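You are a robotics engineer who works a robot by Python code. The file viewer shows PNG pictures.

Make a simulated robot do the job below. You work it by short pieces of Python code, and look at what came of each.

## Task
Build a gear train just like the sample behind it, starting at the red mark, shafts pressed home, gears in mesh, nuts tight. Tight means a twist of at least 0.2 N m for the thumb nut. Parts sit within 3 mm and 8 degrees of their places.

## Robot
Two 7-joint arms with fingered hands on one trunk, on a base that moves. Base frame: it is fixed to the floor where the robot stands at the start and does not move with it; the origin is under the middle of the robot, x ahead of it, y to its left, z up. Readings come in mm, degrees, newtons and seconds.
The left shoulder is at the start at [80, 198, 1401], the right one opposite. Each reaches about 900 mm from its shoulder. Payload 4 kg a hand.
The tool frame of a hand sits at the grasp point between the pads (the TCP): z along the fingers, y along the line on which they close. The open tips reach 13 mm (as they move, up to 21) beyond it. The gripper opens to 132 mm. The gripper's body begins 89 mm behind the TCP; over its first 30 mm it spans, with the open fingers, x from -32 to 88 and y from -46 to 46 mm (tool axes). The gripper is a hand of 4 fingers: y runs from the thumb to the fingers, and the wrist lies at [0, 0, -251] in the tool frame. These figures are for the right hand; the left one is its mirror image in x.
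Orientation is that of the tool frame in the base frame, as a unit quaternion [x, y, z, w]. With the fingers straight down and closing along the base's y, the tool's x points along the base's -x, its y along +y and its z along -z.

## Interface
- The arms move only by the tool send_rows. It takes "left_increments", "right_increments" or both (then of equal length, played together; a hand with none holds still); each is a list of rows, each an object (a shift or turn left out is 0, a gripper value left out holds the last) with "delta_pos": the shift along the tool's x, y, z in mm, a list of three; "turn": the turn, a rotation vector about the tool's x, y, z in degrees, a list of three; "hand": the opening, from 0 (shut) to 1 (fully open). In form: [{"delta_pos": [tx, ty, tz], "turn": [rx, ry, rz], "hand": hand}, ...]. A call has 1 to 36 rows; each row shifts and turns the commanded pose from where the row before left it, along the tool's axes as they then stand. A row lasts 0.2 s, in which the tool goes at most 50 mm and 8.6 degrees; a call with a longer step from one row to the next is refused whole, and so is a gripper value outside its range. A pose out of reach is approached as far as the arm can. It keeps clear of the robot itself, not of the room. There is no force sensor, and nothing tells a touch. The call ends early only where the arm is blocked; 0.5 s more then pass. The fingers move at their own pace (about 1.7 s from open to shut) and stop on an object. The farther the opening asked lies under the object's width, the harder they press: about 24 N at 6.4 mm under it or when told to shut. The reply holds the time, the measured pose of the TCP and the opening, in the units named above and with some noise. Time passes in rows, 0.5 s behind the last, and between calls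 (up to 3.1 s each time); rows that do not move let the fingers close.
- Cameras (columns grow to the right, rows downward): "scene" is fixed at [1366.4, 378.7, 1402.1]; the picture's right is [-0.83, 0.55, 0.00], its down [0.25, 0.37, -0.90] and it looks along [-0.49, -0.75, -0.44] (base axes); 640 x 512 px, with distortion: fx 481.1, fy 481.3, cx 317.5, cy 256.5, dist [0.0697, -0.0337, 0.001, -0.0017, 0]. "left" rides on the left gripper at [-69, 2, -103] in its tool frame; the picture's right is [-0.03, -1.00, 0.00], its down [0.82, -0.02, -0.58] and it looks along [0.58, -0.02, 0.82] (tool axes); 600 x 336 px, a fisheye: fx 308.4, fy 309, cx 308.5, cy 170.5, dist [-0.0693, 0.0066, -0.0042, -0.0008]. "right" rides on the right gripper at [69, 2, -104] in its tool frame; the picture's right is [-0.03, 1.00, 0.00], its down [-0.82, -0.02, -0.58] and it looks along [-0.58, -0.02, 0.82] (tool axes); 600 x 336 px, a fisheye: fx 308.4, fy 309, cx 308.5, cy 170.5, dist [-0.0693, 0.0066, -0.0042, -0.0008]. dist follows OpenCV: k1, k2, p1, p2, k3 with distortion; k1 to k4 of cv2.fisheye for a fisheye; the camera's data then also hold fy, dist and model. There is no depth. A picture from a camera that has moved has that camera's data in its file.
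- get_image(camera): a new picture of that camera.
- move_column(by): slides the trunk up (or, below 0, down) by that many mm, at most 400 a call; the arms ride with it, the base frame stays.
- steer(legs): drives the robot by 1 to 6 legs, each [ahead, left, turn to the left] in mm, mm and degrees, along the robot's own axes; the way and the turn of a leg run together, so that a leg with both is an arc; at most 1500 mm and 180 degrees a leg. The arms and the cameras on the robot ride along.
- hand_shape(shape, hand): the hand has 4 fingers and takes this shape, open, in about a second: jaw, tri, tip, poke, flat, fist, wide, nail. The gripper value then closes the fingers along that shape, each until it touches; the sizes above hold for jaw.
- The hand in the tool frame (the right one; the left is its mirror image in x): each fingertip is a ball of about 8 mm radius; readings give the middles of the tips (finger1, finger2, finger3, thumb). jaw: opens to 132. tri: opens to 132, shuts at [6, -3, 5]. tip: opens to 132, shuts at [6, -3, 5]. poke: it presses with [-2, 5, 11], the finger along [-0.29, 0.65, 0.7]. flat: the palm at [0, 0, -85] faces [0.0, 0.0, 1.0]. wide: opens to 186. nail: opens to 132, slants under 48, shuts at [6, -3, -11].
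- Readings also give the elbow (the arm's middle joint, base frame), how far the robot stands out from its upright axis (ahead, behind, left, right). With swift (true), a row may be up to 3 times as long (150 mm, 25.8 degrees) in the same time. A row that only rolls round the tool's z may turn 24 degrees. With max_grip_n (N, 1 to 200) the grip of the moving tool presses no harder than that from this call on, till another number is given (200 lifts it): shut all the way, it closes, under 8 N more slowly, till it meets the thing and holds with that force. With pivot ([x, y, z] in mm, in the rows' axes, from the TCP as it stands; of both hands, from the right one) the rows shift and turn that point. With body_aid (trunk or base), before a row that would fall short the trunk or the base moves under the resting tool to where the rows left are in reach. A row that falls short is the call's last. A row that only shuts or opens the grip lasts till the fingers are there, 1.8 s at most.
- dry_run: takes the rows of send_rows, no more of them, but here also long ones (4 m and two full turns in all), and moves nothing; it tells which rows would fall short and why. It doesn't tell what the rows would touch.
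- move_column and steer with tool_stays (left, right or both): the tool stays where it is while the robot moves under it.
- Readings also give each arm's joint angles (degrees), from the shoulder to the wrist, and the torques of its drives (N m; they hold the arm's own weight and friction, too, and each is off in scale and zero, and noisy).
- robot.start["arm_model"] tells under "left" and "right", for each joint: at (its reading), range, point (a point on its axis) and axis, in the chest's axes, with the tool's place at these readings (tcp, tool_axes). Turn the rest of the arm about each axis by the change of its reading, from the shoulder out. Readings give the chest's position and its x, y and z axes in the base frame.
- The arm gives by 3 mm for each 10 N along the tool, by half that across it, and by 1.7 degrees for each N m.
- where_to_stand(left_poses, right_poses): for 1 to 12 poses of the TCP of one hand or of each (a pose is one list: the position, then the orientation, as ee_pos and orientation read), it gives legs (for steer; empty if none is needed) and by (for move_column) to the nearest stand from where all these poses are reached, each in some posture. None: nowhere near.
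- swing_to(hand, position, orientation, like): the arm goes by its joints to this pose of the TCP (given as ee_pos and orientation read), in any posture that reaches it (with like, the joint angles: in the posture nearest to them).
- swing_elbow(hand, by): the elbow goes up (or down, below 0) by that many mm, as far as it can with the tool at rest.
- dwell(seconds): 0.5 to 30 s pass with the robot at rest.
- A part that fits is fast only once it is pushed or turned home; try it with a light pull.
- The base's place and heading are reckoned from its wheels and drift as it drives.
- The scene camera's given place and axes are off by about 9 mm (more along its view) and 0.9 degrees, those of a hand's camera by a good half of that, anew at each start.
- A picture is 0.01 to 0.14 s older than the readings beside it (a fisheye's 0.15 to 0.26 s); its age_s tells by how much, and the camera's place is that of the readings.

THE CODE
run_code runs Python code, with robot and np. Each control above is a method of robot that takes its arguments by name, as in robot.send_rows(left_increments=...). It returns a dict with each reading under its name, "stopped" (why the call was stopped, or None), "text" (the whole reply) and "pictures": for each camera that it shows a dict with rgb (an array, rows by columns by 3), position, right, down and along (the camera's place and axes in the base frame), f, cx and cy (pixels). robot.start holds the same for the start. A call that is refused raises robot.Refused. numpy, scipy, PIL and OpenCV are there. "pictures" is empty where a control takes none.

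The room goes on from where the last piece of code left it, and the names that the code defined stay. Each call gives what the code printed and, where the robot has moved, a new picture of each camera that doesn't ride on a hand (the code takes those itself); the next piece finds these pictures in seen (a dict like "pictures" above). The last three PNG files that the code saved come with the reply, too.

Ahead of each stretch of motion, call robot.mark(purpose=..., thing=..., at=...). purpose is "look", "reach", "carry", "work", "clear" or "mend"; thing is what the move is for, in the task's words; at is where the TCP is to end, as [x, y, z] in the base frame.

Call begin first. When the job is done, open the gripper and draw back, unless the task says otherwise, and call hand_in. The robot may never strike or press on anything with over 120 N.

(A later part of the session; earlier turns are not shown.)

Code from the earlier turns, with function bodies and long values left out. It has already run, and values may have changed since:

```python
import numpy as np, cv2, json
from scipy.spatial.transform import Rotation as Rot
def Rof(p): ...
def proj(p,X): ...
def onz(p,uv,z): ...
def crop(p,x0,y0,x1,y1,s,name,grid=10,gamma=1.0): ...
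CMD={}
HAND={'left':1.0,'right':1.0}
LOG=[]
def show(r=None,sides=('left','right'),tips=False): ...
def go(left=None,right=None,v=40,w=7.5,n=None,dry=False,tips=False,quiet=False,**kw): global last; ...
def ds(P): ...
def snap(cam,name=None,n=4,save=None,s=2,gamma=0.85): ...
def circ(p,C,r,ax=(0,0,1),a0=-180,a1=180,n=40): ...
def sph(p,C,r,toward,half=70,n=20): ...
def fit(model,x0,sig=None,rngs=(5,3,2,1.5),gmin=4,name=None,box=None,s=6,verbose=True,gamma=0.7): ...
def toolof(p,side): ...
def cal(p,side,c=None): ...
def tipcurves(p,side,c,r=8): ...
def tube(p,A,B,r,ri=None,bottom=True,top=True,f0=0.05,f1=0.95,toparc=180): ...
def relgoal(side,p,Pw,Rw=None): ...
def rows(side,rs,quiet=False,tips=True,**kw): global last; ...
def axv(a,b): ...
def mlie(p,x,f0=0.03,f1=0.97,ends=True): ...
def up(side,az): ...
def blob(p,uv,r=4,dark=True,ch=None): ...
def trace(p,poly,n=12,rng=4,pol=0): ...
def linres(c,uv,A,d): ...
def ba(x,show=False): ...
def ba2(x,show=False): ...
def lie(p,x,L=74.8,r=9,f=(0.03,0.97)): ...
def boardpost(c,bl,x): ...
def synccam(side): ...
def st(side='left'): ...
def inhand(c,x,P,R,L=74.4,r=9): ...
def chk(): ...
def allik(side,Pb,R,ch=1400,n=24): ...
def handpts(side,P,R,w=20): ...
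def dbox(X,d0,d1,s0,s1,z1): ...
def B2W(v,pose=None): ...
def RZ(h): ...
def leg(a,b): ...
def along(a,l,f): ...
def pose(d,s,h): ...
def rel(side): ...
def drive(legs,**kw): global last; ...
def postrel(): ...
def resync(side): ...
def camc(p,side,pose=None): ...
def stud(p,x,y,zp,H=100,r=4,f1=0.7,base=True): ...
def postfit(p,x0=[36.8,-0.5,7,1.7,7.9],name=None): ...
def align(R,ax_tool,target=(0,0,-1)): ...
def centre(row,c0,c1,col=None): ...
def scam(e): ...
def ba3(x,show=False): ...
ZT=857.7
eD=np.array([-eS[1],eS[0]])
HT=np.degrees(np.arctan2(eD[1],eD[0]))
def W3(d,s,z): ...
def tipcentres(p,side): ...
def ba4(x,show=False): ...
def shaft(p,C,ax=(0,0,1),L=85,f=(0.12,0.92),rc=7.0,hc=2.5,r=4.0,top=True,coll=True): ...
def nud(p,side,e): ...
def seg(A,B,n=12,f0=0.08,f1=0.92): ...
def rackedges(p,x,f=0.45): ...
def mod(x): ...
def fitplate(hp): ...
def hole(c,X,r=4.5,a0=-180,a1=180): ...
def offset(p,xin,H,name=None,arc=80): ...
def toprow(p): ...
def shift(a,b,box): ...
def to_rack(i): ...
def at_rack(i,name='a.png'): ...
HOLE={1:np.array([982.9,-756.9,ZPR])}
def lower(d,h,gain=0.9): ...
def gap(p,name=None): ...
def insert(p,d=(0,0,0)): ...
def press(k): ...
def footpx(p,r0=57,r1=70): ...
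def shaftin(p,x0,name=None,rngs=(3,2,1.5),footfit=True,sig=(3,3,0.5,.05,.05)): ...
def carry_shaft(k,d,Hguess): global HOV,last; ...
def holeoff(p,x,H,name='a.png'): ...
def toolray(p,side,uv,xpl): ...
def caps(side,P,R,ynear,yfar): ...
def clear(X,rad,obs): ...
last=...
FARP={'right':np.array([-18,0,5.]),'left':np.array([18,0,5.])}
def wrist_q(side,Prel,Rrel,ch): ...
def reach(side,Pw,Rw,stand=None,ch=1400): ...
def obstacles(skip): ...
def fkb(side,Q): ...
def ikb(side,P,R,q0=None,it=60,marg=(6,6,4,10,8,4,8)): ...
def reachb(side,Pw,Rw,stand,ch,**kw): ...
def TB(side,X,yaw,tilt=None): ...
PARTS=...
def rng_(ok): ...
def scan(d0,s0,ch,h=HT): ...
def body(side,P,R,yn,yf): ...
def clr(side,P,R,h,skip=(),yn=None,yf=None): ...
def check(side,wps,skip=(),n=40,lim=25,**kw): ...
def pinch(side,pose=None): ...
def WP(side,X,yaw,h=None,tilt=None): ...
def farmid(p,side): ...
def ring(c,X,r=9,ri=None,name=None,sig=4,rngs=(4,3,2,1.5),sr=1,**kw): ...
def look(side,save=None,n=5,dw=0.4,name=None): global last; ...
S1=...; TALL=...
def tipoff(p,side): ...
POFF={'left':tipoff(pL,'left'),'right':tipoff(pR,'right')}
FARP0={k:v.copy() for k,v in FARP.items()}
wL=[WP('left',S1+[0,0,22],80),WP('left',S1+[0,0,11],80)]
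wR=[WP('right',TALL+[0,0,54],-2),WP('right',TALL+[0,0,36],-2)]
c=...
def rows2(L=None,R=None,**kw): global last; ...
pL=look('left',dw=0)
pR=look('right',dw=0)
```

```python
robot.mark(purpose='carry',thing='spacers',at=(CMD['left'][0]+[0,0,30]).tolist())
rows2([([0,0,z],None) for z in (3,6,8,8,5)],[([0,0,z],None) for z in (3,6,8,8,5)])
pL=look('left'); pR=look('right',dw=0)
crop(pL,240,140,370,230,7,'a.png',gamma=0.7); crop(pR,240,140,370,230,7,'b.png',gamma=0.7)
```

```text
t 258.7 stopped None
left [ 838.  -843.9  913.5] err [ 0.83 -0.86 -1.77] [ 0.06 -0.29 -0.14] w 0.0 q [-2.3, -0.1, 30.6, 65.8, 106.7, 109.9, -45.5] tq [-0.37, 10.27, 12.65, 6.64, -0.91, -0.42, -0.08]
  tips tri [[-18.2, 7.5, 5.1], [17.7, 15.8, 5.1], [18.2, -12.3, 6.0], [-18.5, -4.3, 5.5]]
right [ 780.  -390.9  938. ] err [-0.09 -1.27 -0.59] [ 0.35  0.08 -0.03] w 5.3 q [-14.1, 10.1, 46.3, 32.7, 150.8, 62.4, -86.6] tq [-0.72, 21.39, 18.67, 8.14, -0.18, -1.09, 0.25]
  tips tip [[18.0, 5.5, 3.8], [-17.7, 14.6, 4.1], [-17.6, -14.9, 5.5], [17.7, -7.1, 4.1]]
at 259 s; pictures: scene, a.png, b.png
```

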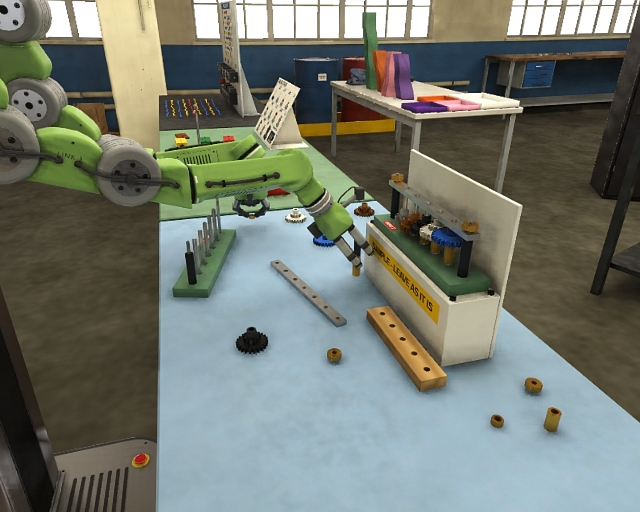

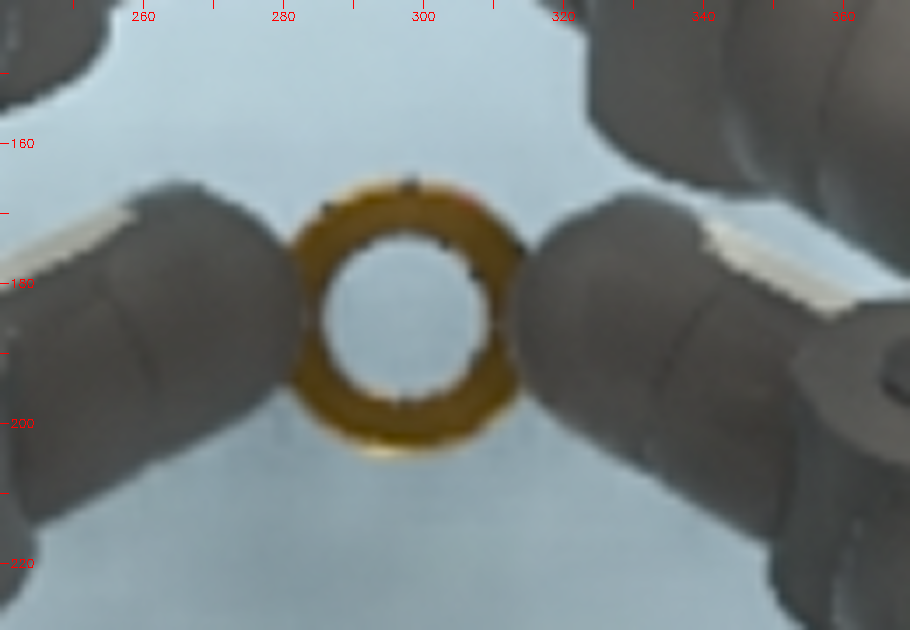

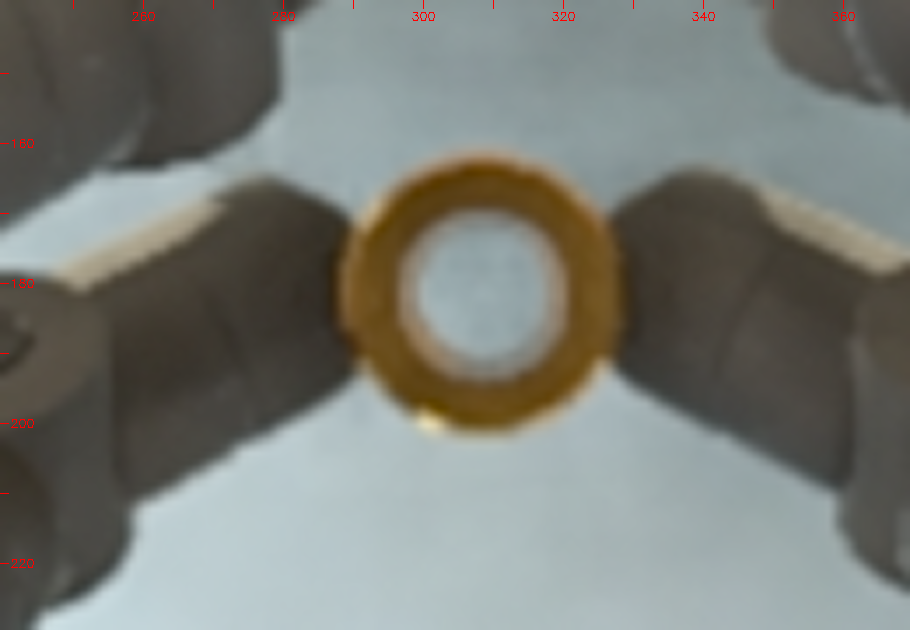

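```python
H3=lambda k,z: np.r_[HOLE[k][:2],z]
wL=[WP('left',pinch('left')+[8,0,70],78),WP('left',[925,-800,1022],72),WP('left',H3(1,1000),68)]
wR=[WP('right',pinch('right')+np.r_[-30*eD,50],-4),WP('right',W3(170,600,1040),-12)]
check('left',wL,yn=6,yf=15); check('right',wR,yn=6,yf=15)
r=go(left=wL,right=wR,dry=True)
if 'every row' in r['text']:
    robot.mark(purpose='carry',thing='small spacer',at=wL[-1][0].tolist())
    go(left=wL,right=wR,v=35)
    pL=look('left','L.png'); crop(pL,240,140,370,230,7,'a.png',gamma=0.8)
```

```text
left clear {}
right clear {'box': (13.0, 0), 'sample': (24.0, 0)}
rows 10 every row is in reach
left fingertips at the last pose, as now bent (base frame): [[973.0, -783.0, 1021.0], [997.0, -765.0, 999.0], [974.0, -748.0, 998.0], [963.0, -775.0, 1021.0]]
right fingertips at the last pose, as now bent (base frame): [[1035.0, -384.0, 1063.0], [1064.0, -390.0, 1040.0], [1050.0, -415.0, 1040.0], [1029.0, -395.0, 1063.0]]
t 262.0 stopped None
left [ 978.3 -763.2 1013.8] err [ 2.13  1.86 -1.27] [-0.07 -0.13 -0.16] w 0.0 q [-23.5, -34.0, 60.2, 86.5, 85.9, 139.3, -66.8] tq [0.65, 5.05, 11.7, 6.09, -0.86, -0.54, -0.05]
right [1046.3 -396.3 1056.2] err [-0.25 -1.12  1.31] [ 0.02 -0.08  0.33] w 5.3 q [-18.3, -57.5, 75.9, 95.6, 132.6, 97.3, -92.2] tq [-0.96, 3.7, 14.56, 7.83, -0.3, -1.01, 0.23]
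at 263 s; pictures: scene, L.png, a.png
```

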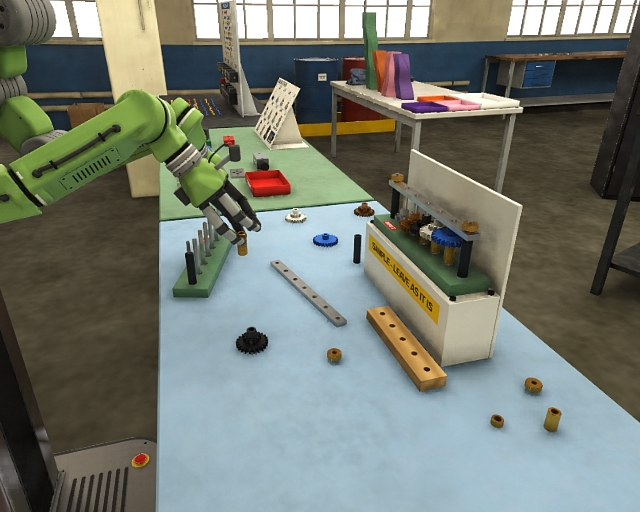

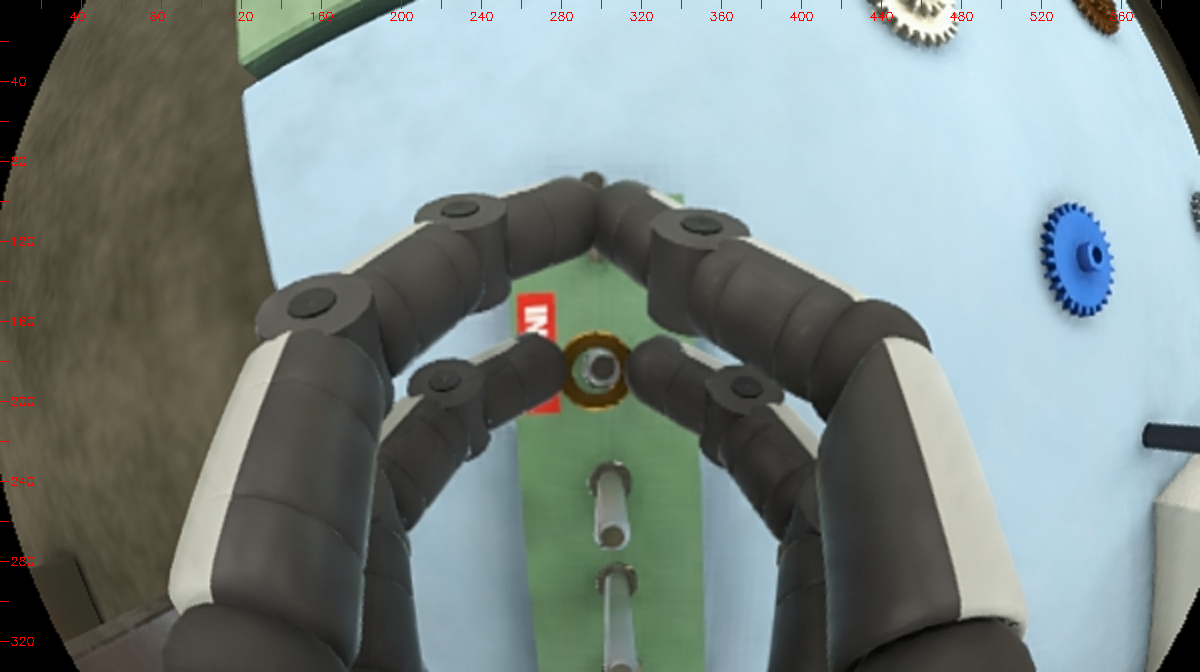

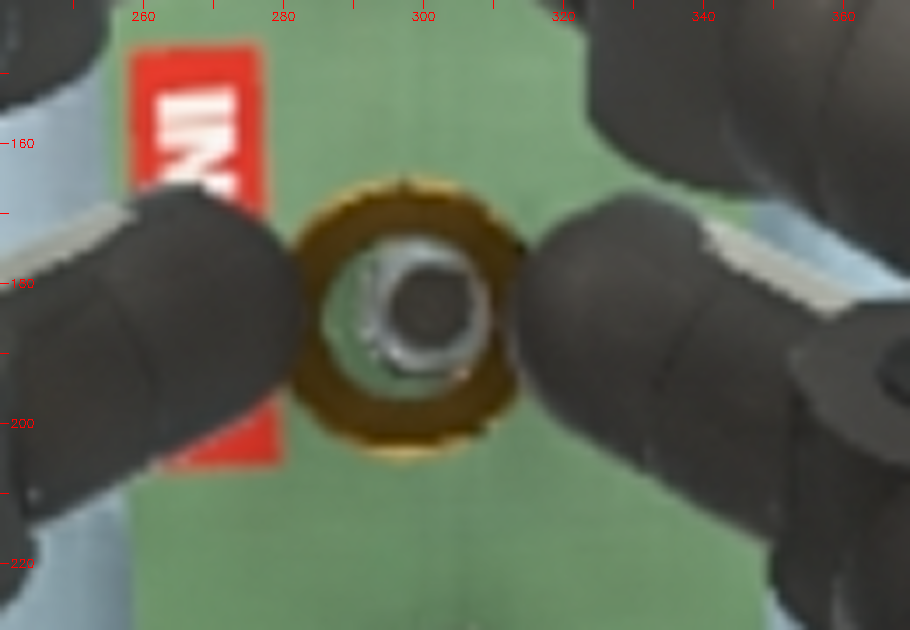

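```python
def aim(side,p,uvb,dzb,uvt,zt,rb=5.3,rt=3.3,name='a.png',sb=0.4,rngs=(2,1.5,1)):
    """bore's lower opening (dzb under the pinch) and the shaft's top flat -> shift that centres them"""
    c=camc(p,side); zb=pinch(side,p['cmd'])[2]-dzb; B=onz(c,uvb,zb); T=onz(c,uvt,zt)
    m=lambda x:[(c,circ(c,np.array([x[0],x[1],zb]),x[2],n=30)),(c,circ(c,np.array([x[3],x[4],zt]),x[5],n=24))]
    x=fit(m,[B[0],B[1],rb,T[0],T[1],rt],[1,1,sb,1,1,0.4],rngs=rngs,name=name,s=14); d=x[3:5]-x[:2]; print('shift',d,'top',x[3:5],'bore-pinch',x[:2]-pinch(side,p['cmd'])[:2]); return d
d=aim('left',pL,(297.3,184.9),8,(300.7,183.2),970)
X=pinch('left')+np.r_[d,0]
robot.mark(purpose='carry',thing='small spacer',at=TB('left',np.r_[X[:2],915],HT+68)[0].tolist())
go(left=[WP('left',np.r_[X[:2],984],68)],v=8)
pL=look('left'); crop(pL,260,150,340,220,10,'b.png',gamma=0.8)
```

```text
fit [ 984.35 -757.98    5.4   982.72 -757.99    3.29] sd [0.11 0.1  0.07 0.13 0.12 0.09] rms 0.24
shift [-1.63 -0.01] top [ 982.72 -757.99] bore-pinch [ 1.45 -1.08]
t 263.6 stopped None
left [ 975.9 -763.4  998. ] err [ 1.36  1.66 -1.07] [-0.07 -0.13 -0.16] w 0.0 q [-23.4, -32.6, 56.7, 86.5, 88.3, 136.4, -63.5] tq [0.15, 5.39, 11.74, 5.96, -0.72, -0.64, 0.03]
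at 264 s; pictures: scene, a.png, b.png
```

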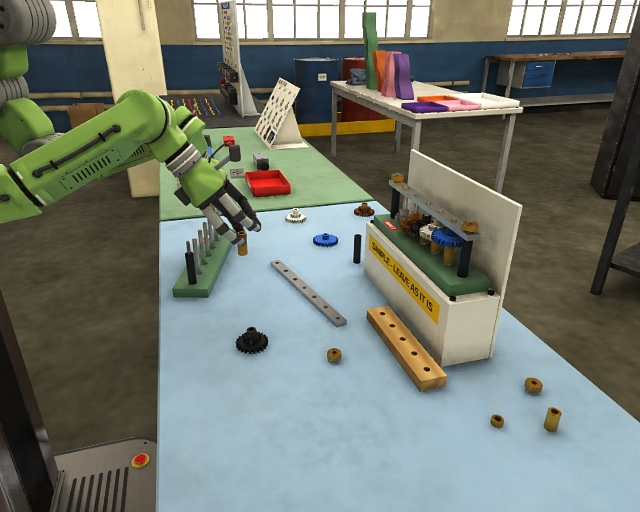

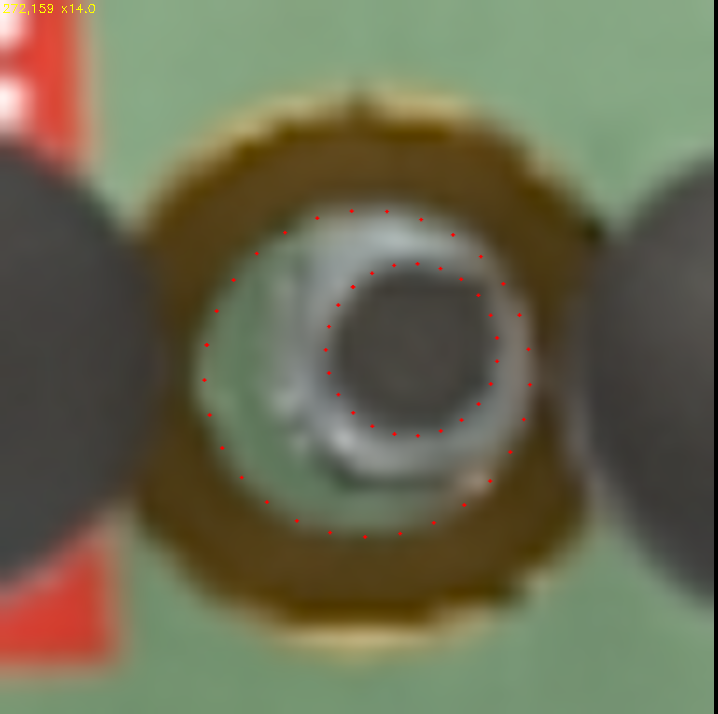

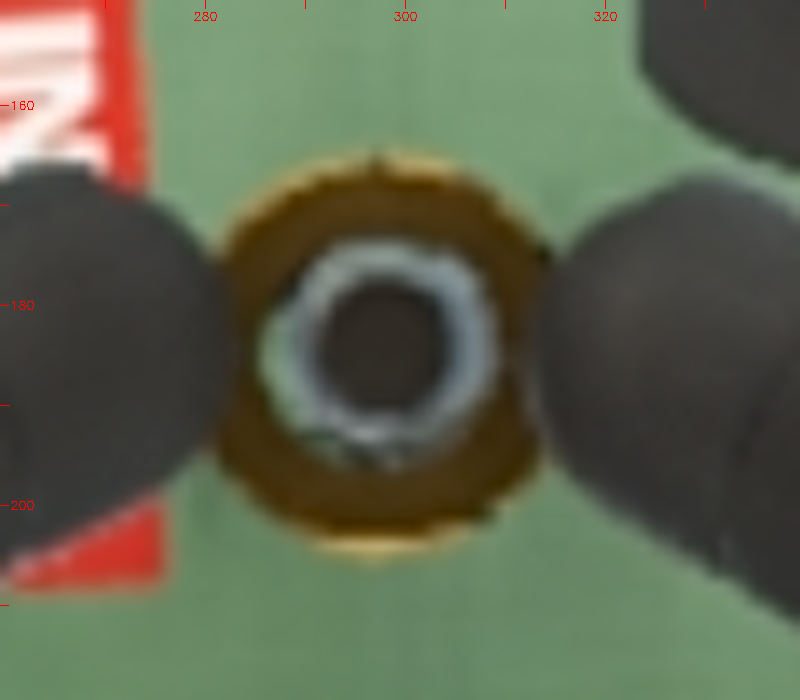

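```python
d=aim('left',pL,(297.3,184.9),8,(298,184),970,name=None)
X=pinch('left')+np.r_[d*0.8,0]
wL=[WP('left',np.r_[X[:2],970],68),WP('left',np.r_[X[:2],955],68),WP('left',np.r_[X[:2],920],68)]
check('left',wL,skip=(1,),yn=19,yf=19)
pa=[([*(d*0.8),-5],None),([0,0,-6],None),([0,0,-6],None),([0,0,-8],None),([0,0,-12],None),([0,0,-13],None),([0,0,-9],None),([0,0,-5],None)]
rows('left',pa)
pL=look('left','L.png')
```

```text
fit [ 982.73 -758.08    5.29  982.4  -758.37    3.43] sd [0.11 0.13 0.08 0.13 0.11 0.08] rms 0.31
shift [-0.33 -0.29] top [ 982.4  -758.37] bore-pinch [ 1.46 -1.17]
left clear {2: (19.7, 39), 3: (24.6, 39), 'A': (10.6, 16)}
t 266.6 stopped None
left [ 973.6 -763.4  933.5] err [-0.68  1.89 -1.57] [-0.07 -0.13 -0.16] w 0.0 q [-22.9, -28.0, 44.8, 85.0, 97.7, 124.4, -50.2] tq [0.91, 6.12, 11.38, 5.96, -1.14, -1.02, -0.06]
  tips tri [[-18.2, 7.5, 5.1], [18.3, 16.0, 6.2], [17.8, -11.9, 5.3], [-18.5, -4.3, 5.5]]
at 267 s; pictures: scene, L.png
```

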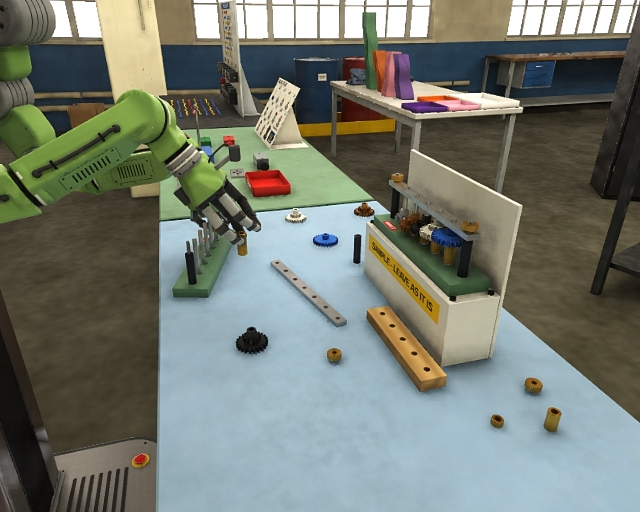

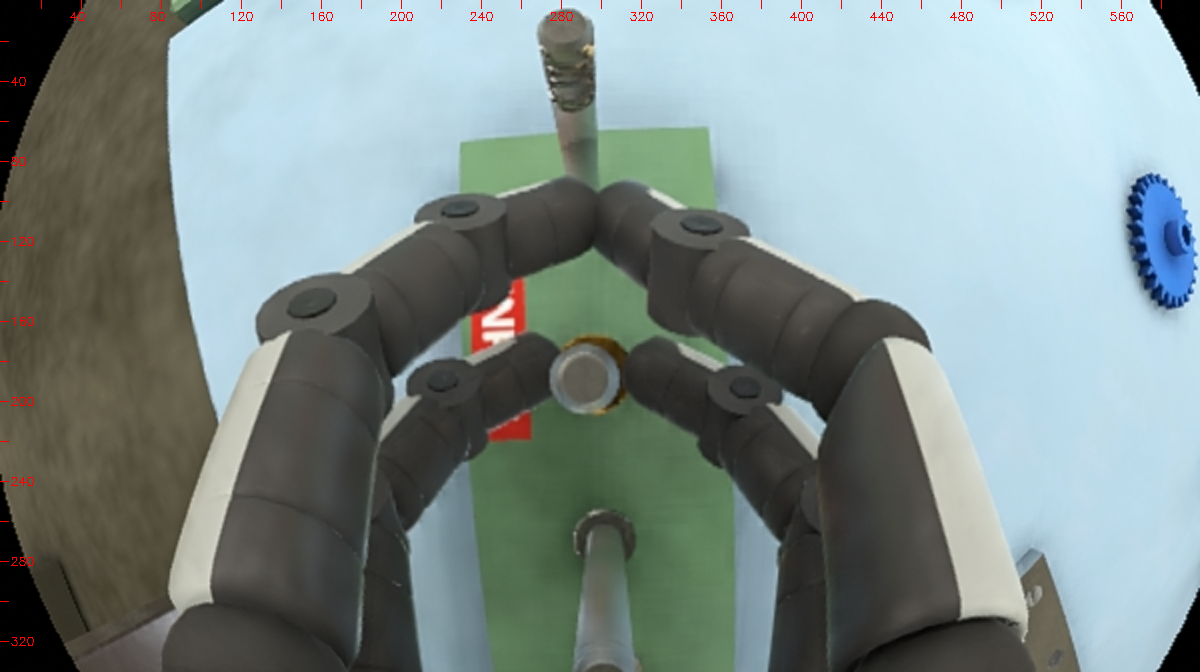

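```python
def depth(side,k,yaw,zs=range(990,905,-2),lim=3):
    z0=None
    for z in zs:
        P,R=TB(side,H3(k,z),HT+yaw); c=min(min(clr(side,P,R,0,(k,),yn=a,yf=b).values()) for a,b in ((6,15),(20,20)))
        if c<lim: break
        z0=z
    return z0
print({y:depth('right',5,y) for y in range(-70,51,10)})
print({y:depth('right',4,y) for y in range(-10,71,10)})
print({y:depth('right',2,y) for y in range(-10,81,10)})
robot.mark(purpose='clear',thing='small spacer',at=(CMD['left'][0]+[0,0,75]).tolist())
rows('left',[(None,0.19),([0,0,12],None),([0,0,25],None),([0,0,25],None),([0,0,15],None)],quiet=True)
pL=look('left','L.png',dw=0)
```

```text
{-70: 966, -60: 964, -50: 960, -40: 964, -30: 966, -20: 962, -10: 978, 0: 978, 10: 976, 20: 968, 30: 960, 40: 954, 50: 906}
{-10: 964, 0: 966, 10: 964, 20: 958, 30: 958, 40: 958, 50: 954, 60: 952, 70: 906}
{-10: 968, 0: 968, 10: 968, 20: 962, 30: 954, 40: 954, 50: 906, 60: 906, 70: 906, 80: 906}
at 269 s; pictures: scene, L.png
```

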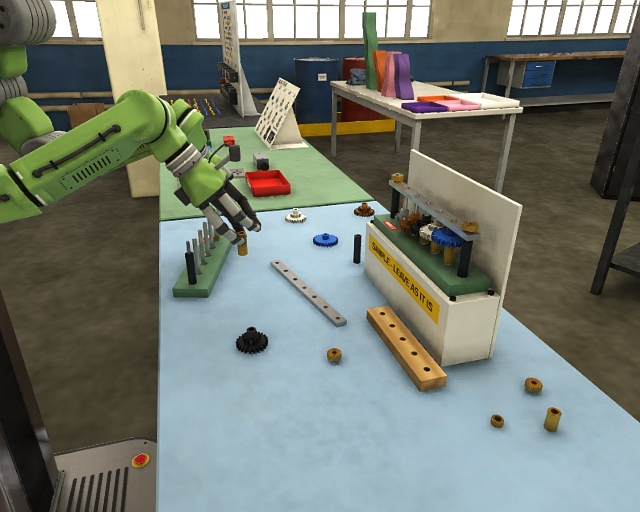

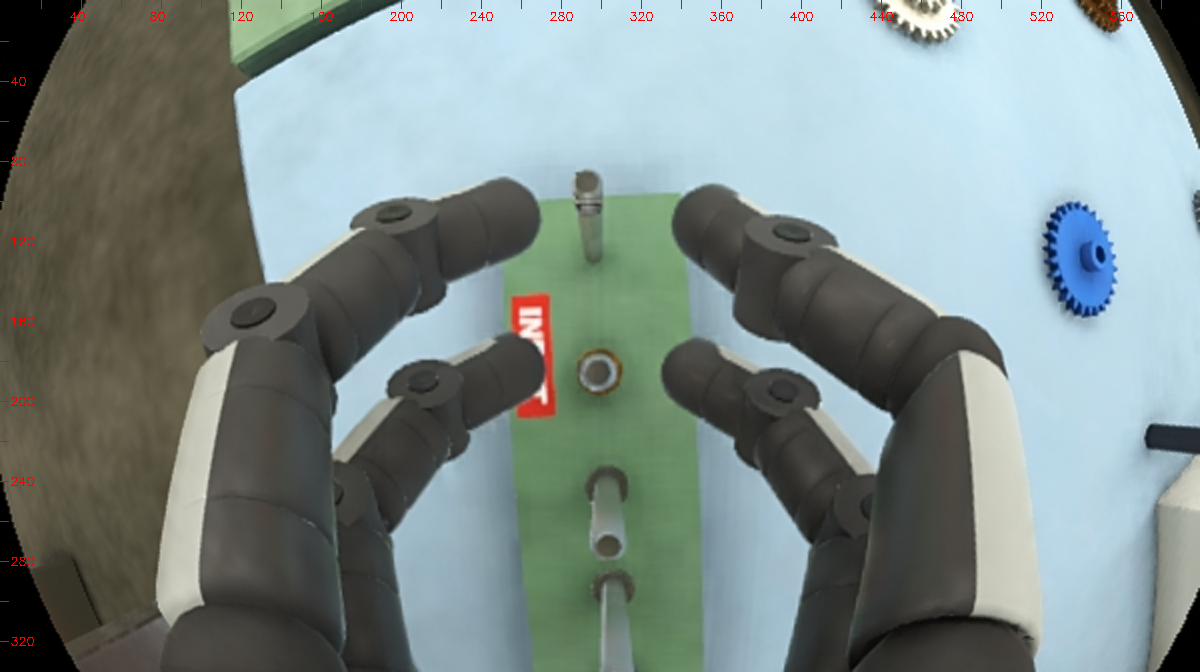

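```python
wL=[WP('left',W3(175,170,1040),60,0.22),WP('left',W3(230,60,1070),45,0.22)]
for y in (50,46,42):
    wR=[WP('right',W3(125,500,1045),20),WP('right',H3(5,1022),y)]
    r=go(left=wL,right=wR+[WP('right',H3(5,925),y)],dry=True)
    if 'every row' in r['text']: break
print(y,depth('right',5,y,lim=2)); check('left',wL); check('right',wR,yn=6,yf=15)
```

```text
rows 13 every row is in reach
left fingertips at the last pose, as now bent (base frame): [[836.0, -933.0, 1091.0], [860.0, -920.0, 1069.0], [840.0, -883.0, 1069.0], [816.0, -897.0, 1091.0]]
right fingertips at the last pose, as now bent (base frame): [[1060.0, -612.0, 947.0], [1079.0, -590.0, 925.0], [1095.0, -614.0, 925.0], [1067.0, -623.0, 947.0]]
50 906
left clear {1: (23.7, 0)}
right clear {}
at 269 s; pictures: scene
```

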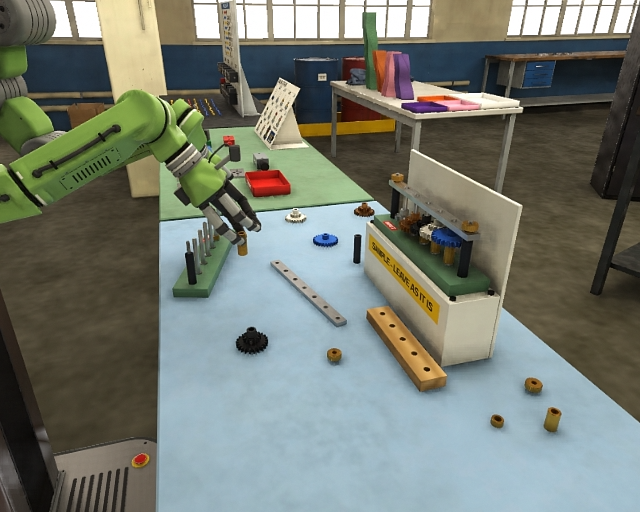

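```python
import io,contextlib
def okrun(**kw):
    with contextlib.redirect_stdout(io.StringIO()): r=go(dry=True,**kw)
    ok='every row' in r['text']
    if not ok: okrun.why=r['text'].split('\n')[0]
    return ok
for y in (60,56,53,50):
    wR=[WP('right',W3(125,500,1045),20),WP('right',H3(5,1022),y)]
    if okrun(left=wL,right=wR+[WP('right',H3(5,920),y)]): break
    print(y,okrun.why)
YR=y; print(y)
robot.mark(purpose='carry',thing='tall spacer',at=wR[-1][0].tolist())
go(left=wL,right=wR,v=35)
pR=look('right','R.png'); crop(pR,270,145,350,220,10,'a.png',gamma=0.8)
```

```text
60 right hand would fall short: row 13 (row 13: joint 3, 4, 5 at its end (1 is at the shoulder); short by 41.0 mm and 1.0 degrees; another posture of the arm reaches the last pose; with body_aid the robot looks for a place from which the rows are in reach)
56 right hand would fall short: row 13 (row 13: joint 3, 4, 5 at its end (1 is at the shoulder); short by 29.0 mm and 1.0 degrees; another posture of the arm reaches the last pose; with body_aid the robot looks for a place from which the rows are in reach)
53 right hand would fall short: row 12 (row 12: joint 3, 5 at its end (1 is at the shoulder); short by 11.0 mm and 1.0 degrees; another posture of the arm reaches the last pose; with body_aid the robot looks for a place from which the rows are in reach)
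50
t 271.7 stopped None
left [ 839.7 -907.3 1084.6] err [-0.09  0.55 -0.47] [-0.24  0.01  0.06] w 29.0 q [15.0, -22.7, 59.5, 88.7, 125.5, 111.2, -101.9] tq [-0.07, 7.29, 12.37, 6.41, -0.43, -0.68, 0.03]
right [1076.9 -608.8 1037.6] err [ 0.5  -2.49  0.71] [ 0.24  0.04 -0.16] w 5.3 q [-33.2, -59.2, 72.2, 98.3, 163.7, 89.8, -132.8] tq [-0.88, 4.47, 14.09, 7.67, 0.19, -0.89, 0.28]
at 272 s; pictures: scene, R.png, a.png
```

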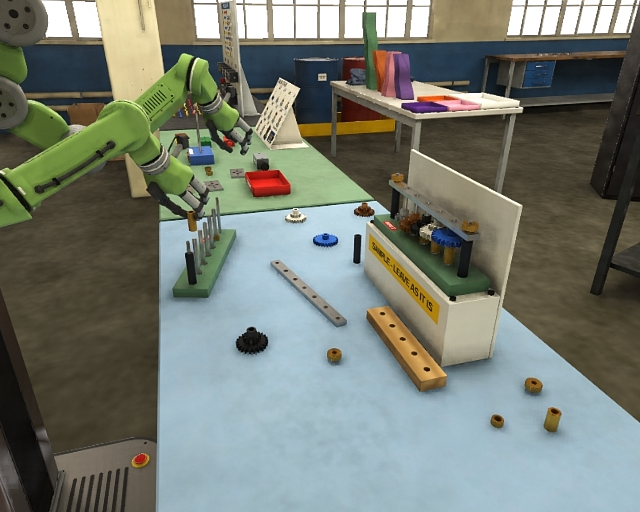

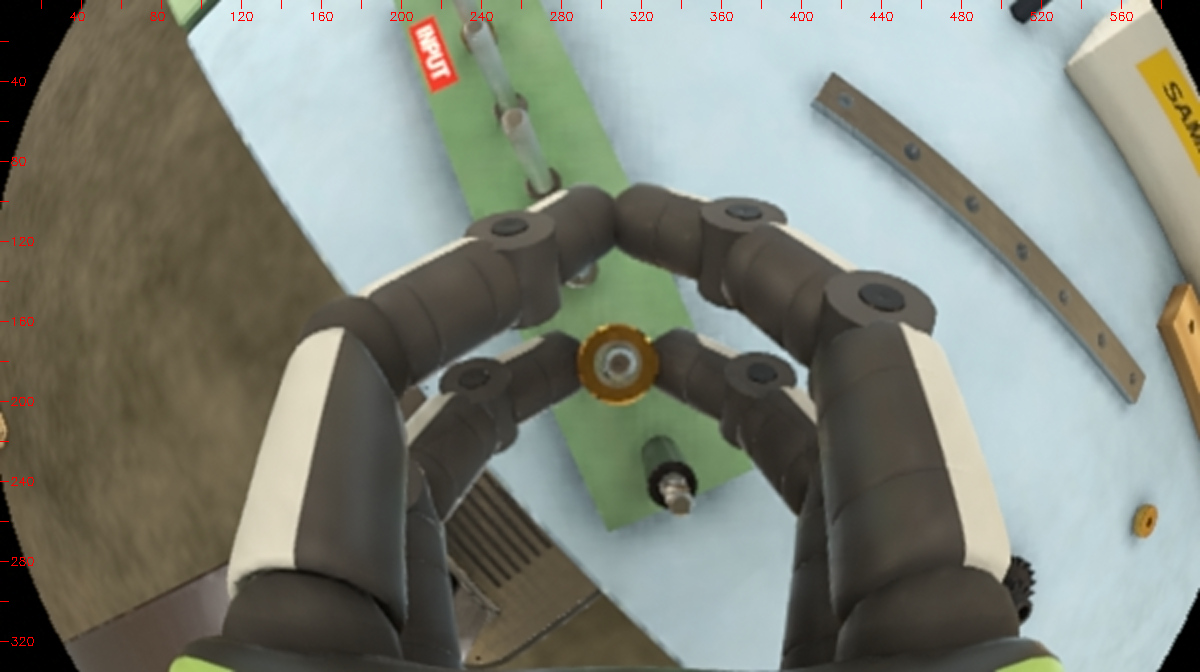

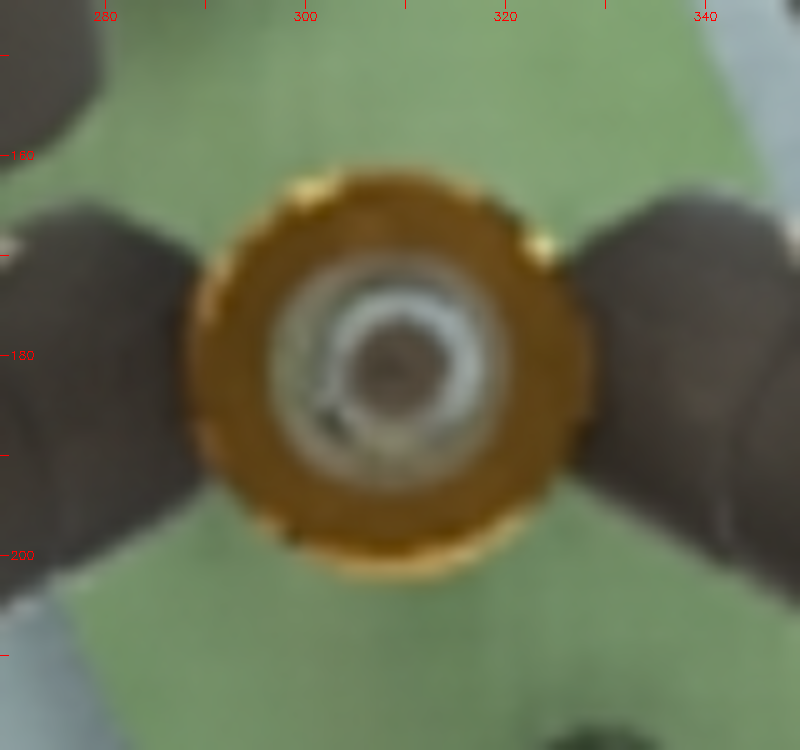

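```python
rows('right',[([0,0,-5],None),([0,0,-6],None),([0,0,-5],None),([0,0,-4],None)])
pR=look('right'); crop(pR,270,145,350,220,10,'a.png',gamma=0.8)
```

```text
t 273.7 stopped None
right [1076.2 -607.3 1016.5] err [-0.2  -0.99 -0.39] [ 0.2   0.18 -0.14] w 5.3 q [-33.0, -53.9, 63.4, 101.5, 164.0, 89.4, -132.8] tq [-0.31, 3.08, 14.68, 8.0, 0.13, -0.8, 0.23]
  tips tip [[18.0, 5.5, 3.8], [-17.7, 14.6, 4.1], [-17.6, -14.9, 5.5], [18.3, -6.2, 3.8]]
at 274 s; pictures: scene, a.png
```

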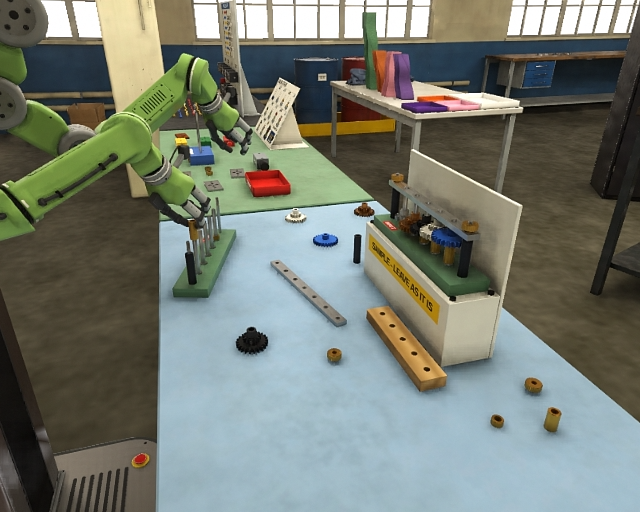

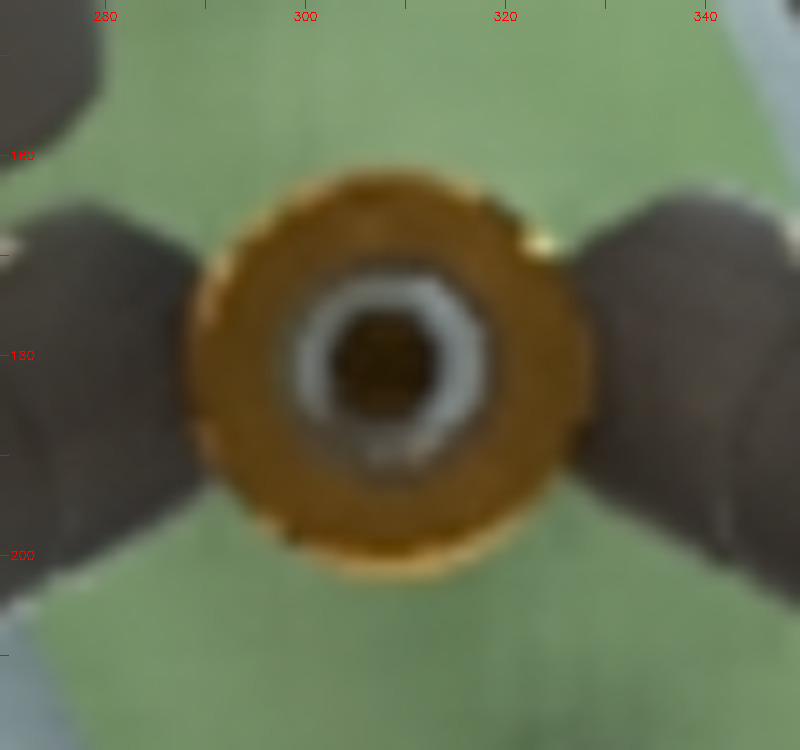

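```python
rows('right',[([0,0,-z],None) for z in (5,7,10,14,15,13,8,4)])
print(pinch('right'))
pR=look('right','R.png')
```

```text
t 276.0 stopped None
right [1077.3 -609.2  944.2] err [ 0.9  -2.89  3.31] [ 0.3  -0.05 -0.04] w 5.4 q [-33.4, -30.0, 20.9, 117.6, 165.1, 86.3, -131.7] tq [-1.11, 4.59, 11.66, 8.14, 0.32, -0.6, 0.25]
  tips tip [[18.0, 5.5, 3.8], [-17.7, 14.6, 4.1], [-18.4, -13.5, 4.7], [17.9, -7.4, 3.3]]
[1085.8 -600.3  926. ]
at 277 s; pictures: scene, R.png
```

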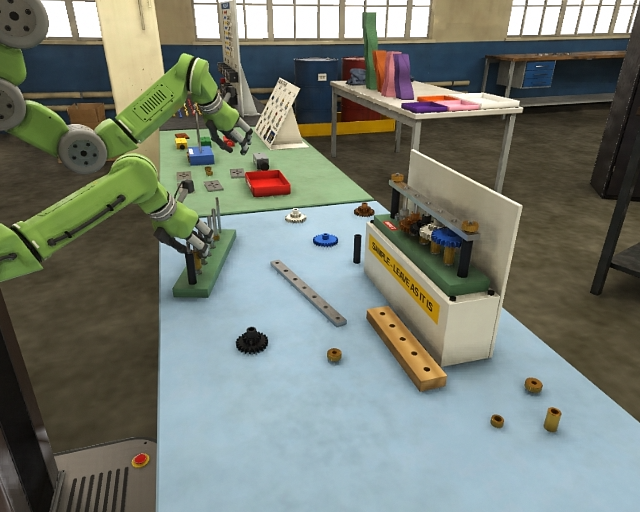

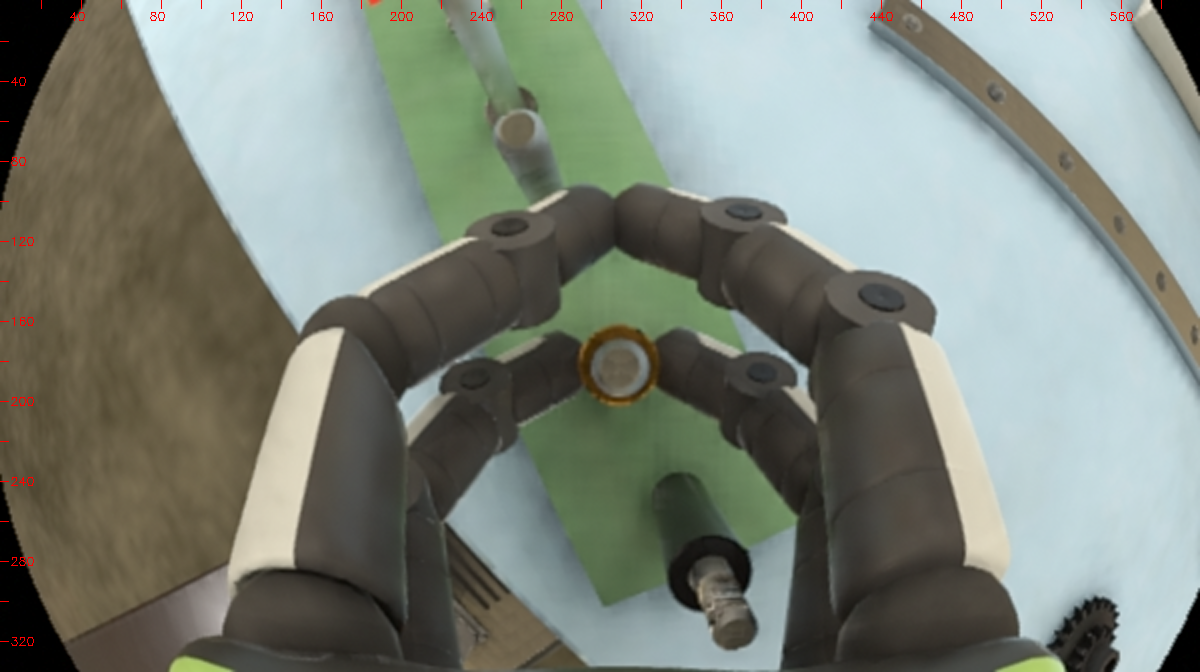

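```python
robot.mark(purpose='clear',thing='tall spacer',at=(CMD['right'][0]+[0,0,70]).tolist())
rows('right',[(None,0.19),([0,0,10],None),([0,0,22],None),([0,0,24],None),([0,0,18],None)],quiet=True)
pR=look('right','R.png',dw=0); print(last['chest position'],last['right_elbow'])
PARTS.update({'s2':(482,986,10),'t2':(553,1014,26),'mid':(651,414,16),'grey':(639,304,18),'brown':(616,97,29),'nut2':(591,939,8.5),'post1':(471.5,417,64),'blue':(429,277,18)})
for st_ in ((-100,520,1400),(-70,520,1400),(-100,560,1400),(-100,520,1360)): scan(*st_)
```

```text
[1441.1, -670.5, 1399.3] [1470.9, -443.2, 1088.2]
== stand -100 520 1400 0
left s1 -140..-60,40..140; mid 10..20; grey 10..40; brown 30..60; white 40..140; blue -130..-110,10..140; post1 -10..110
    A -30..-30,70..100; 1 70..80; 2 -; 3 -; 4 -; 5 -
right s2 -100..-40; t2 -80..-40; tall -100..20; black -140..0,80..140; nut1 -140..-20,90..140; nut2 -60..-30
    2 -50..70; 3 -40..70; 4 -40..70; 5 -20..70; B -10..0,30..70,140..140
== stand -70 520 1400 0
left s1 -140..-60,50..140; mid 0..40; grey 10..60; brown 30..70; white -110..-80,40..140; blue -140..-100,10..140; post1 -140..-120,-10..120
    A -20..-20,80..100; 1 -; 2 -; 3 -; 4 -; 5 -
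right s2 -120..-40; t2 -90..-40; tall -110..20,140..140; black -140..0,80..140; nut1 -140..-20,80..140; nut2 -80..-30
    2 -40..70; 3 -40..70; 4 -30..70; 5 -10..-10,40..70; B 50..70,140..140
== stand -100 560 1400 0
left s1 -140..-60,50..140; mid 10..30; grey 20..50; brown 40..50; white 40..140; blue -120..-110,20..140; post1 0..110
    A -40..-20,60..120; 1 70..100; 2 70..70; 3 -; 4 -; 5 -
right s2 -110..-30; t2 -80..-30; tall -80..20; black -140..10,100..140; nut1 -140..-10,90..140; nut2 -70..-30
    2 -60..70; 3 -40..70; 4 -40..70; 5 -30..70; B -20..70,140..140
== stand -100 520 1360 0
left s1 -120..-50,40..140; mid 0..30; grey 10..50; brown 30..70; white -110..-80,30..140; blue -140..-100,10..140; post1 -140..-120,-10..120
    A -20..-20,70..90; 1 70..70; 2 -; 3 -; 4 -; 5 -
right s2 -110..-30; t2 -80..-40; tall -110..20,130..140; black -100..-10,70..120; nut1 -140..-20,80..140; nut2 -70..-30
    2 -40..80; 3 -30..70; 4 -20..80,140..140; 5 -10..70,140..140; B 0..0,30..70,130..140
at 279 s; pictures: scene, R.png
```

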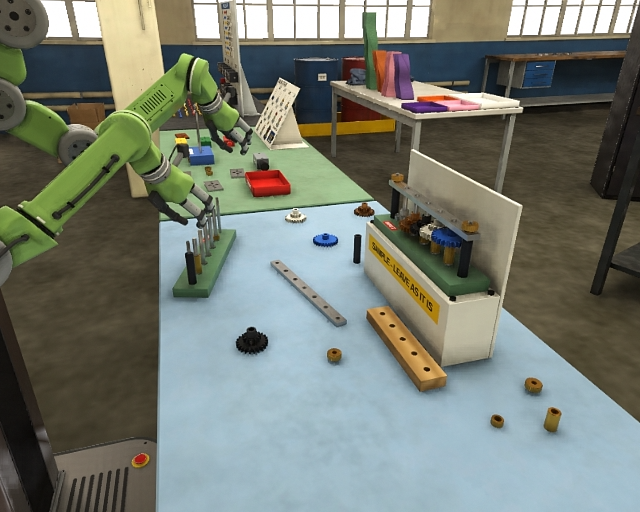

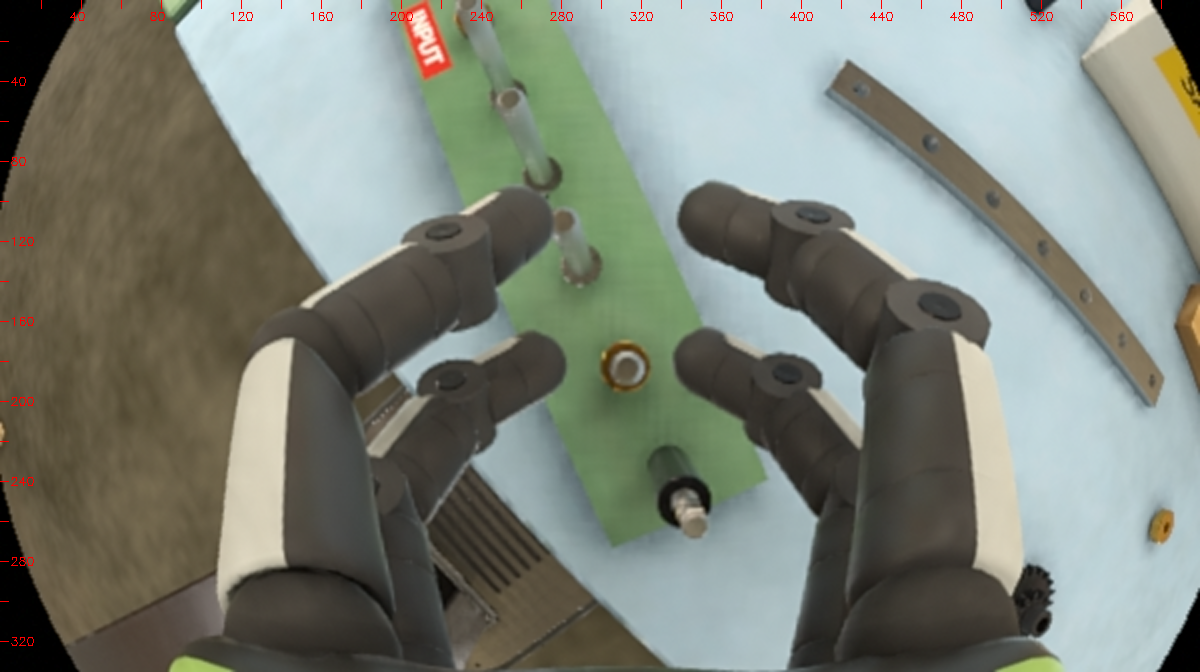

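```python
def em(wps,stand):
    x,y,h=last['robot x, y, heading']; M=RZ(h-stand[2]); return [(M@(np.array(w[0])-[stand[0],stand[1],0])+[x,y,0],M@w[1],w[2] if len(w)>2 else None) for w in wps]
def dryl(side,wps):
    """long rows, one per waypoint (split in up to k)"""
    P,R=CMD[side]; out=[]; k=max(1,min(6,36//len(wps)))
    for w in wps:
        for i in range(k):
            f=1/(k-i); d=(np.array(w[0])-P)*f; rv=Rot.from_matrix(R.T@w[1]).as_rotvec()*f
            out.append({'delta_pos':(R.T@d).round(3).tolist(),'turn':np.degrees(rv).round(3).tolist()}); P=P+d; R=R@Rot.from_rotvec(rv).as_matrix()
    r=robot.dry_run(**{side+'_increments':out}); print('k',k,r['text'].split('\n')[0]); return r
PX=lambda n,z: W3(PARTS[n][0],PARTS[n][1],ZT+z)
F=pose(-85,535,HT)
dryl('right',em([WP('right',PX('s2',60),-42),WP('right',PX('s2',10),-42),WP('right',W3(300,700,1040),10),WP('right',H3(2,1010),68),WP('right',H3(2,920),68),WP('right',H3(2,1010),68)],F))
dryl('right',em([WP('right',PX('t2',80),-42),WP('right',PX('t2',26),-42),WP('right',W3(300,700,1040),10),WP('right',H3(4,1020),67),WP('right',H3(4,915),67),WP('right',H3(4,1010),67)],F))
dryl('left',em([WP('left',PX('mid',120),18),WP('left',PX('mid',16),18)],F))
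for n,z in (('s2',10),('t2',26)):
    print(n,{k:v for k,v in clr('right',*TB('right',PX(n,z),HT-42),0.22).items() if v<60},{k:v for k,v in clr('right',*TB('right',PX(n,z+50),HT-42),0.22).items() if v<60})
print({k:v for k,v in clr('left',*TB('left',PX('mid',16),HT+18),0.22).items() if v<60})
print({k:v for k,v in clr('left',*TB('left',PX('mid',16),HT+5),0.22).items() if v<60})
```

```text
k 6 right hand would fall short: row 23, 24, 25, 26, 27, 28, 29, 30, 31, 32, 33, 34, 35, 36 (row 23: the arm would meet the other arm; short by 12.0 mm and 2.0 degrees; no clear posture reaches the last pose from here; it does with the base 0.0 mm ahead and 100.0 to the left; with body_aid the robot looks for a place from which the rows are in reach)
k 6 right hand would fall short: row 24, 25, 26, 28, 31, 32, 35, 36 (row 24: the arm would meet the other arm; short by 39.0 mm and 6.0 degrees; the last pose is in reach with the trunk moved by -200.0 mm; with body_aid the robot looks for a place from which the rows are in reach)
k 6 every row is in reach
s2 {'box': 55.9, 'rack': 50.9, 'table': 2.0} {'table': 52.0}
t2 {'sample': 51.1, 'table': 18.0} {'sample': 58.8}
{'box': -14.0, 'sample': -20.8, 'board': -14.0, 'table': 8.0}
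{'box': 2.7, 'sample': 10.7, 'board': 3.6, 'table': 8.0}
at 279 s; pictures: scene
```

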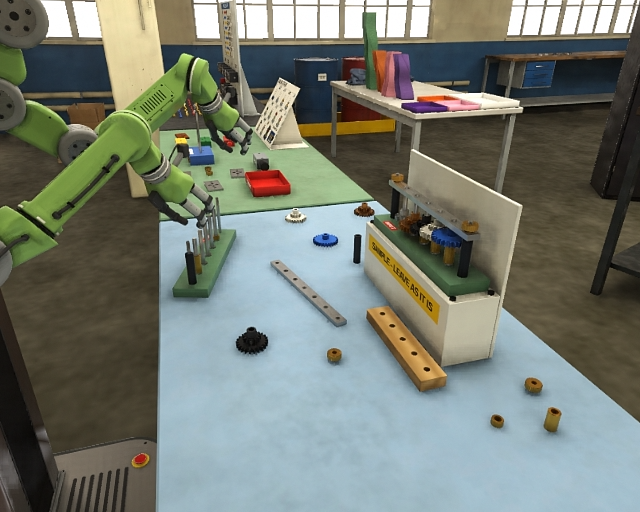

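```python
F=pose(-80,490,HT)
wR=em([WP('right',PX('s2',70),-44,0.22)],F); print(ds(wR[0][0]))
wR=[WP('right',W3(130,500,1040),30,0.22),WP('right',W3(220,780,1010),-15,0.22)]+wR
wL=[WP('left',W3(90,-170,1090),85,0.22)]
print(okrun(left=wL,right=wR),getattr(okrun,'why','')); check('right',wR); check('left',wL)
```

```text
[293.38 956.55]
True right hand would fall short: row 12 (row 12: joint 3, 5 at its end (1 is at the shoulder); short by 11.0 mm and 1.0 degrees; another posture of the arm reaches the last pose; with body_aid the robot looks for a place from which the rows are in reach)
right clear {}
left clear {}
at 279 s; pictures: scene
```

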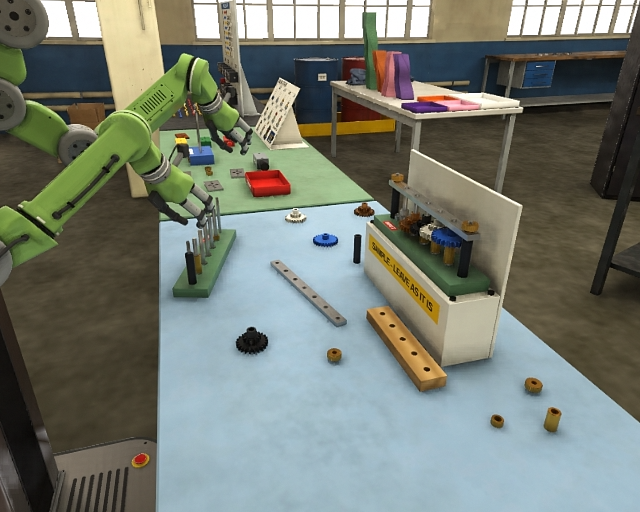

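```python
robot.mark(purpose='reach',thing='small spacer',at=TB('right',PX('s2',10),HT-44)[0].tolist())
go(left=wL,right=wR,v=42,w=8)
print(last['left_elbow'],last['right_elbow'],last['stands out'],last['chest position'])
for y in (68,60):
  dryl('right',em([WP('right',PX('s2',60),-44),WP('right',PX('s2',10),-44),WP('right',W3(300,700,1040),10),WP('right',H3(2,1010),y),WP('right',H3(2,920),y),WP('right',H3(2,1010),y)],F))
  dryl('right',em([WP('right',PX('t2',80),-44),WP('right',PX('t2',26),-44),WP('right',W3(300,700,1040),10),WP('right',H3(4,1020),y),WP('right',H3(4,915),y),WP('right',H3(4,1010),y)],F))
dryl('left',em([WP('left',W3(400,200,1050),30),WP('left',PX('mid',120),-4),WP('left',PX('mid',16),-4)],F));
```

```text
t 282.5 stopped None
left [  917.2 -1172.7  1105.2] err [ 1.19 -0.2   0.13] [ 0.02 -0.06 -0.23] w 29.0 q [45.8, -12.3, 62.5, 75.5, 118.9, 115.0, -97.1] tq [-0.29, 9.88, 13.32, 5.6, -0.52, -0.67, -0.02]
right [1038.7  -27.   947.9] err [ 2.32 -3.11  5.31] [ 0.05  0.32 -0.21] w 28.4 q [28.3, 6.2, 19.4, 81.1, 146.0, 83.3, -97.8] tq [-0.95, 16.44, 15.36, 8.18, -0.13, -1.06, 0.3]
[1212.2, -895.5, 1153.3] [1335.3, -371.5, 1097.9] [610.0, 275.0, 661.0, 553.0] [1441.1, -670.6, 1399.1]
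k 6 every row is in reach
k 6 every row is in reach
k 6 every row is in reach
k 6 every row is in reach
k 6 every row is in reach
at 283 s; pictures: scene
```

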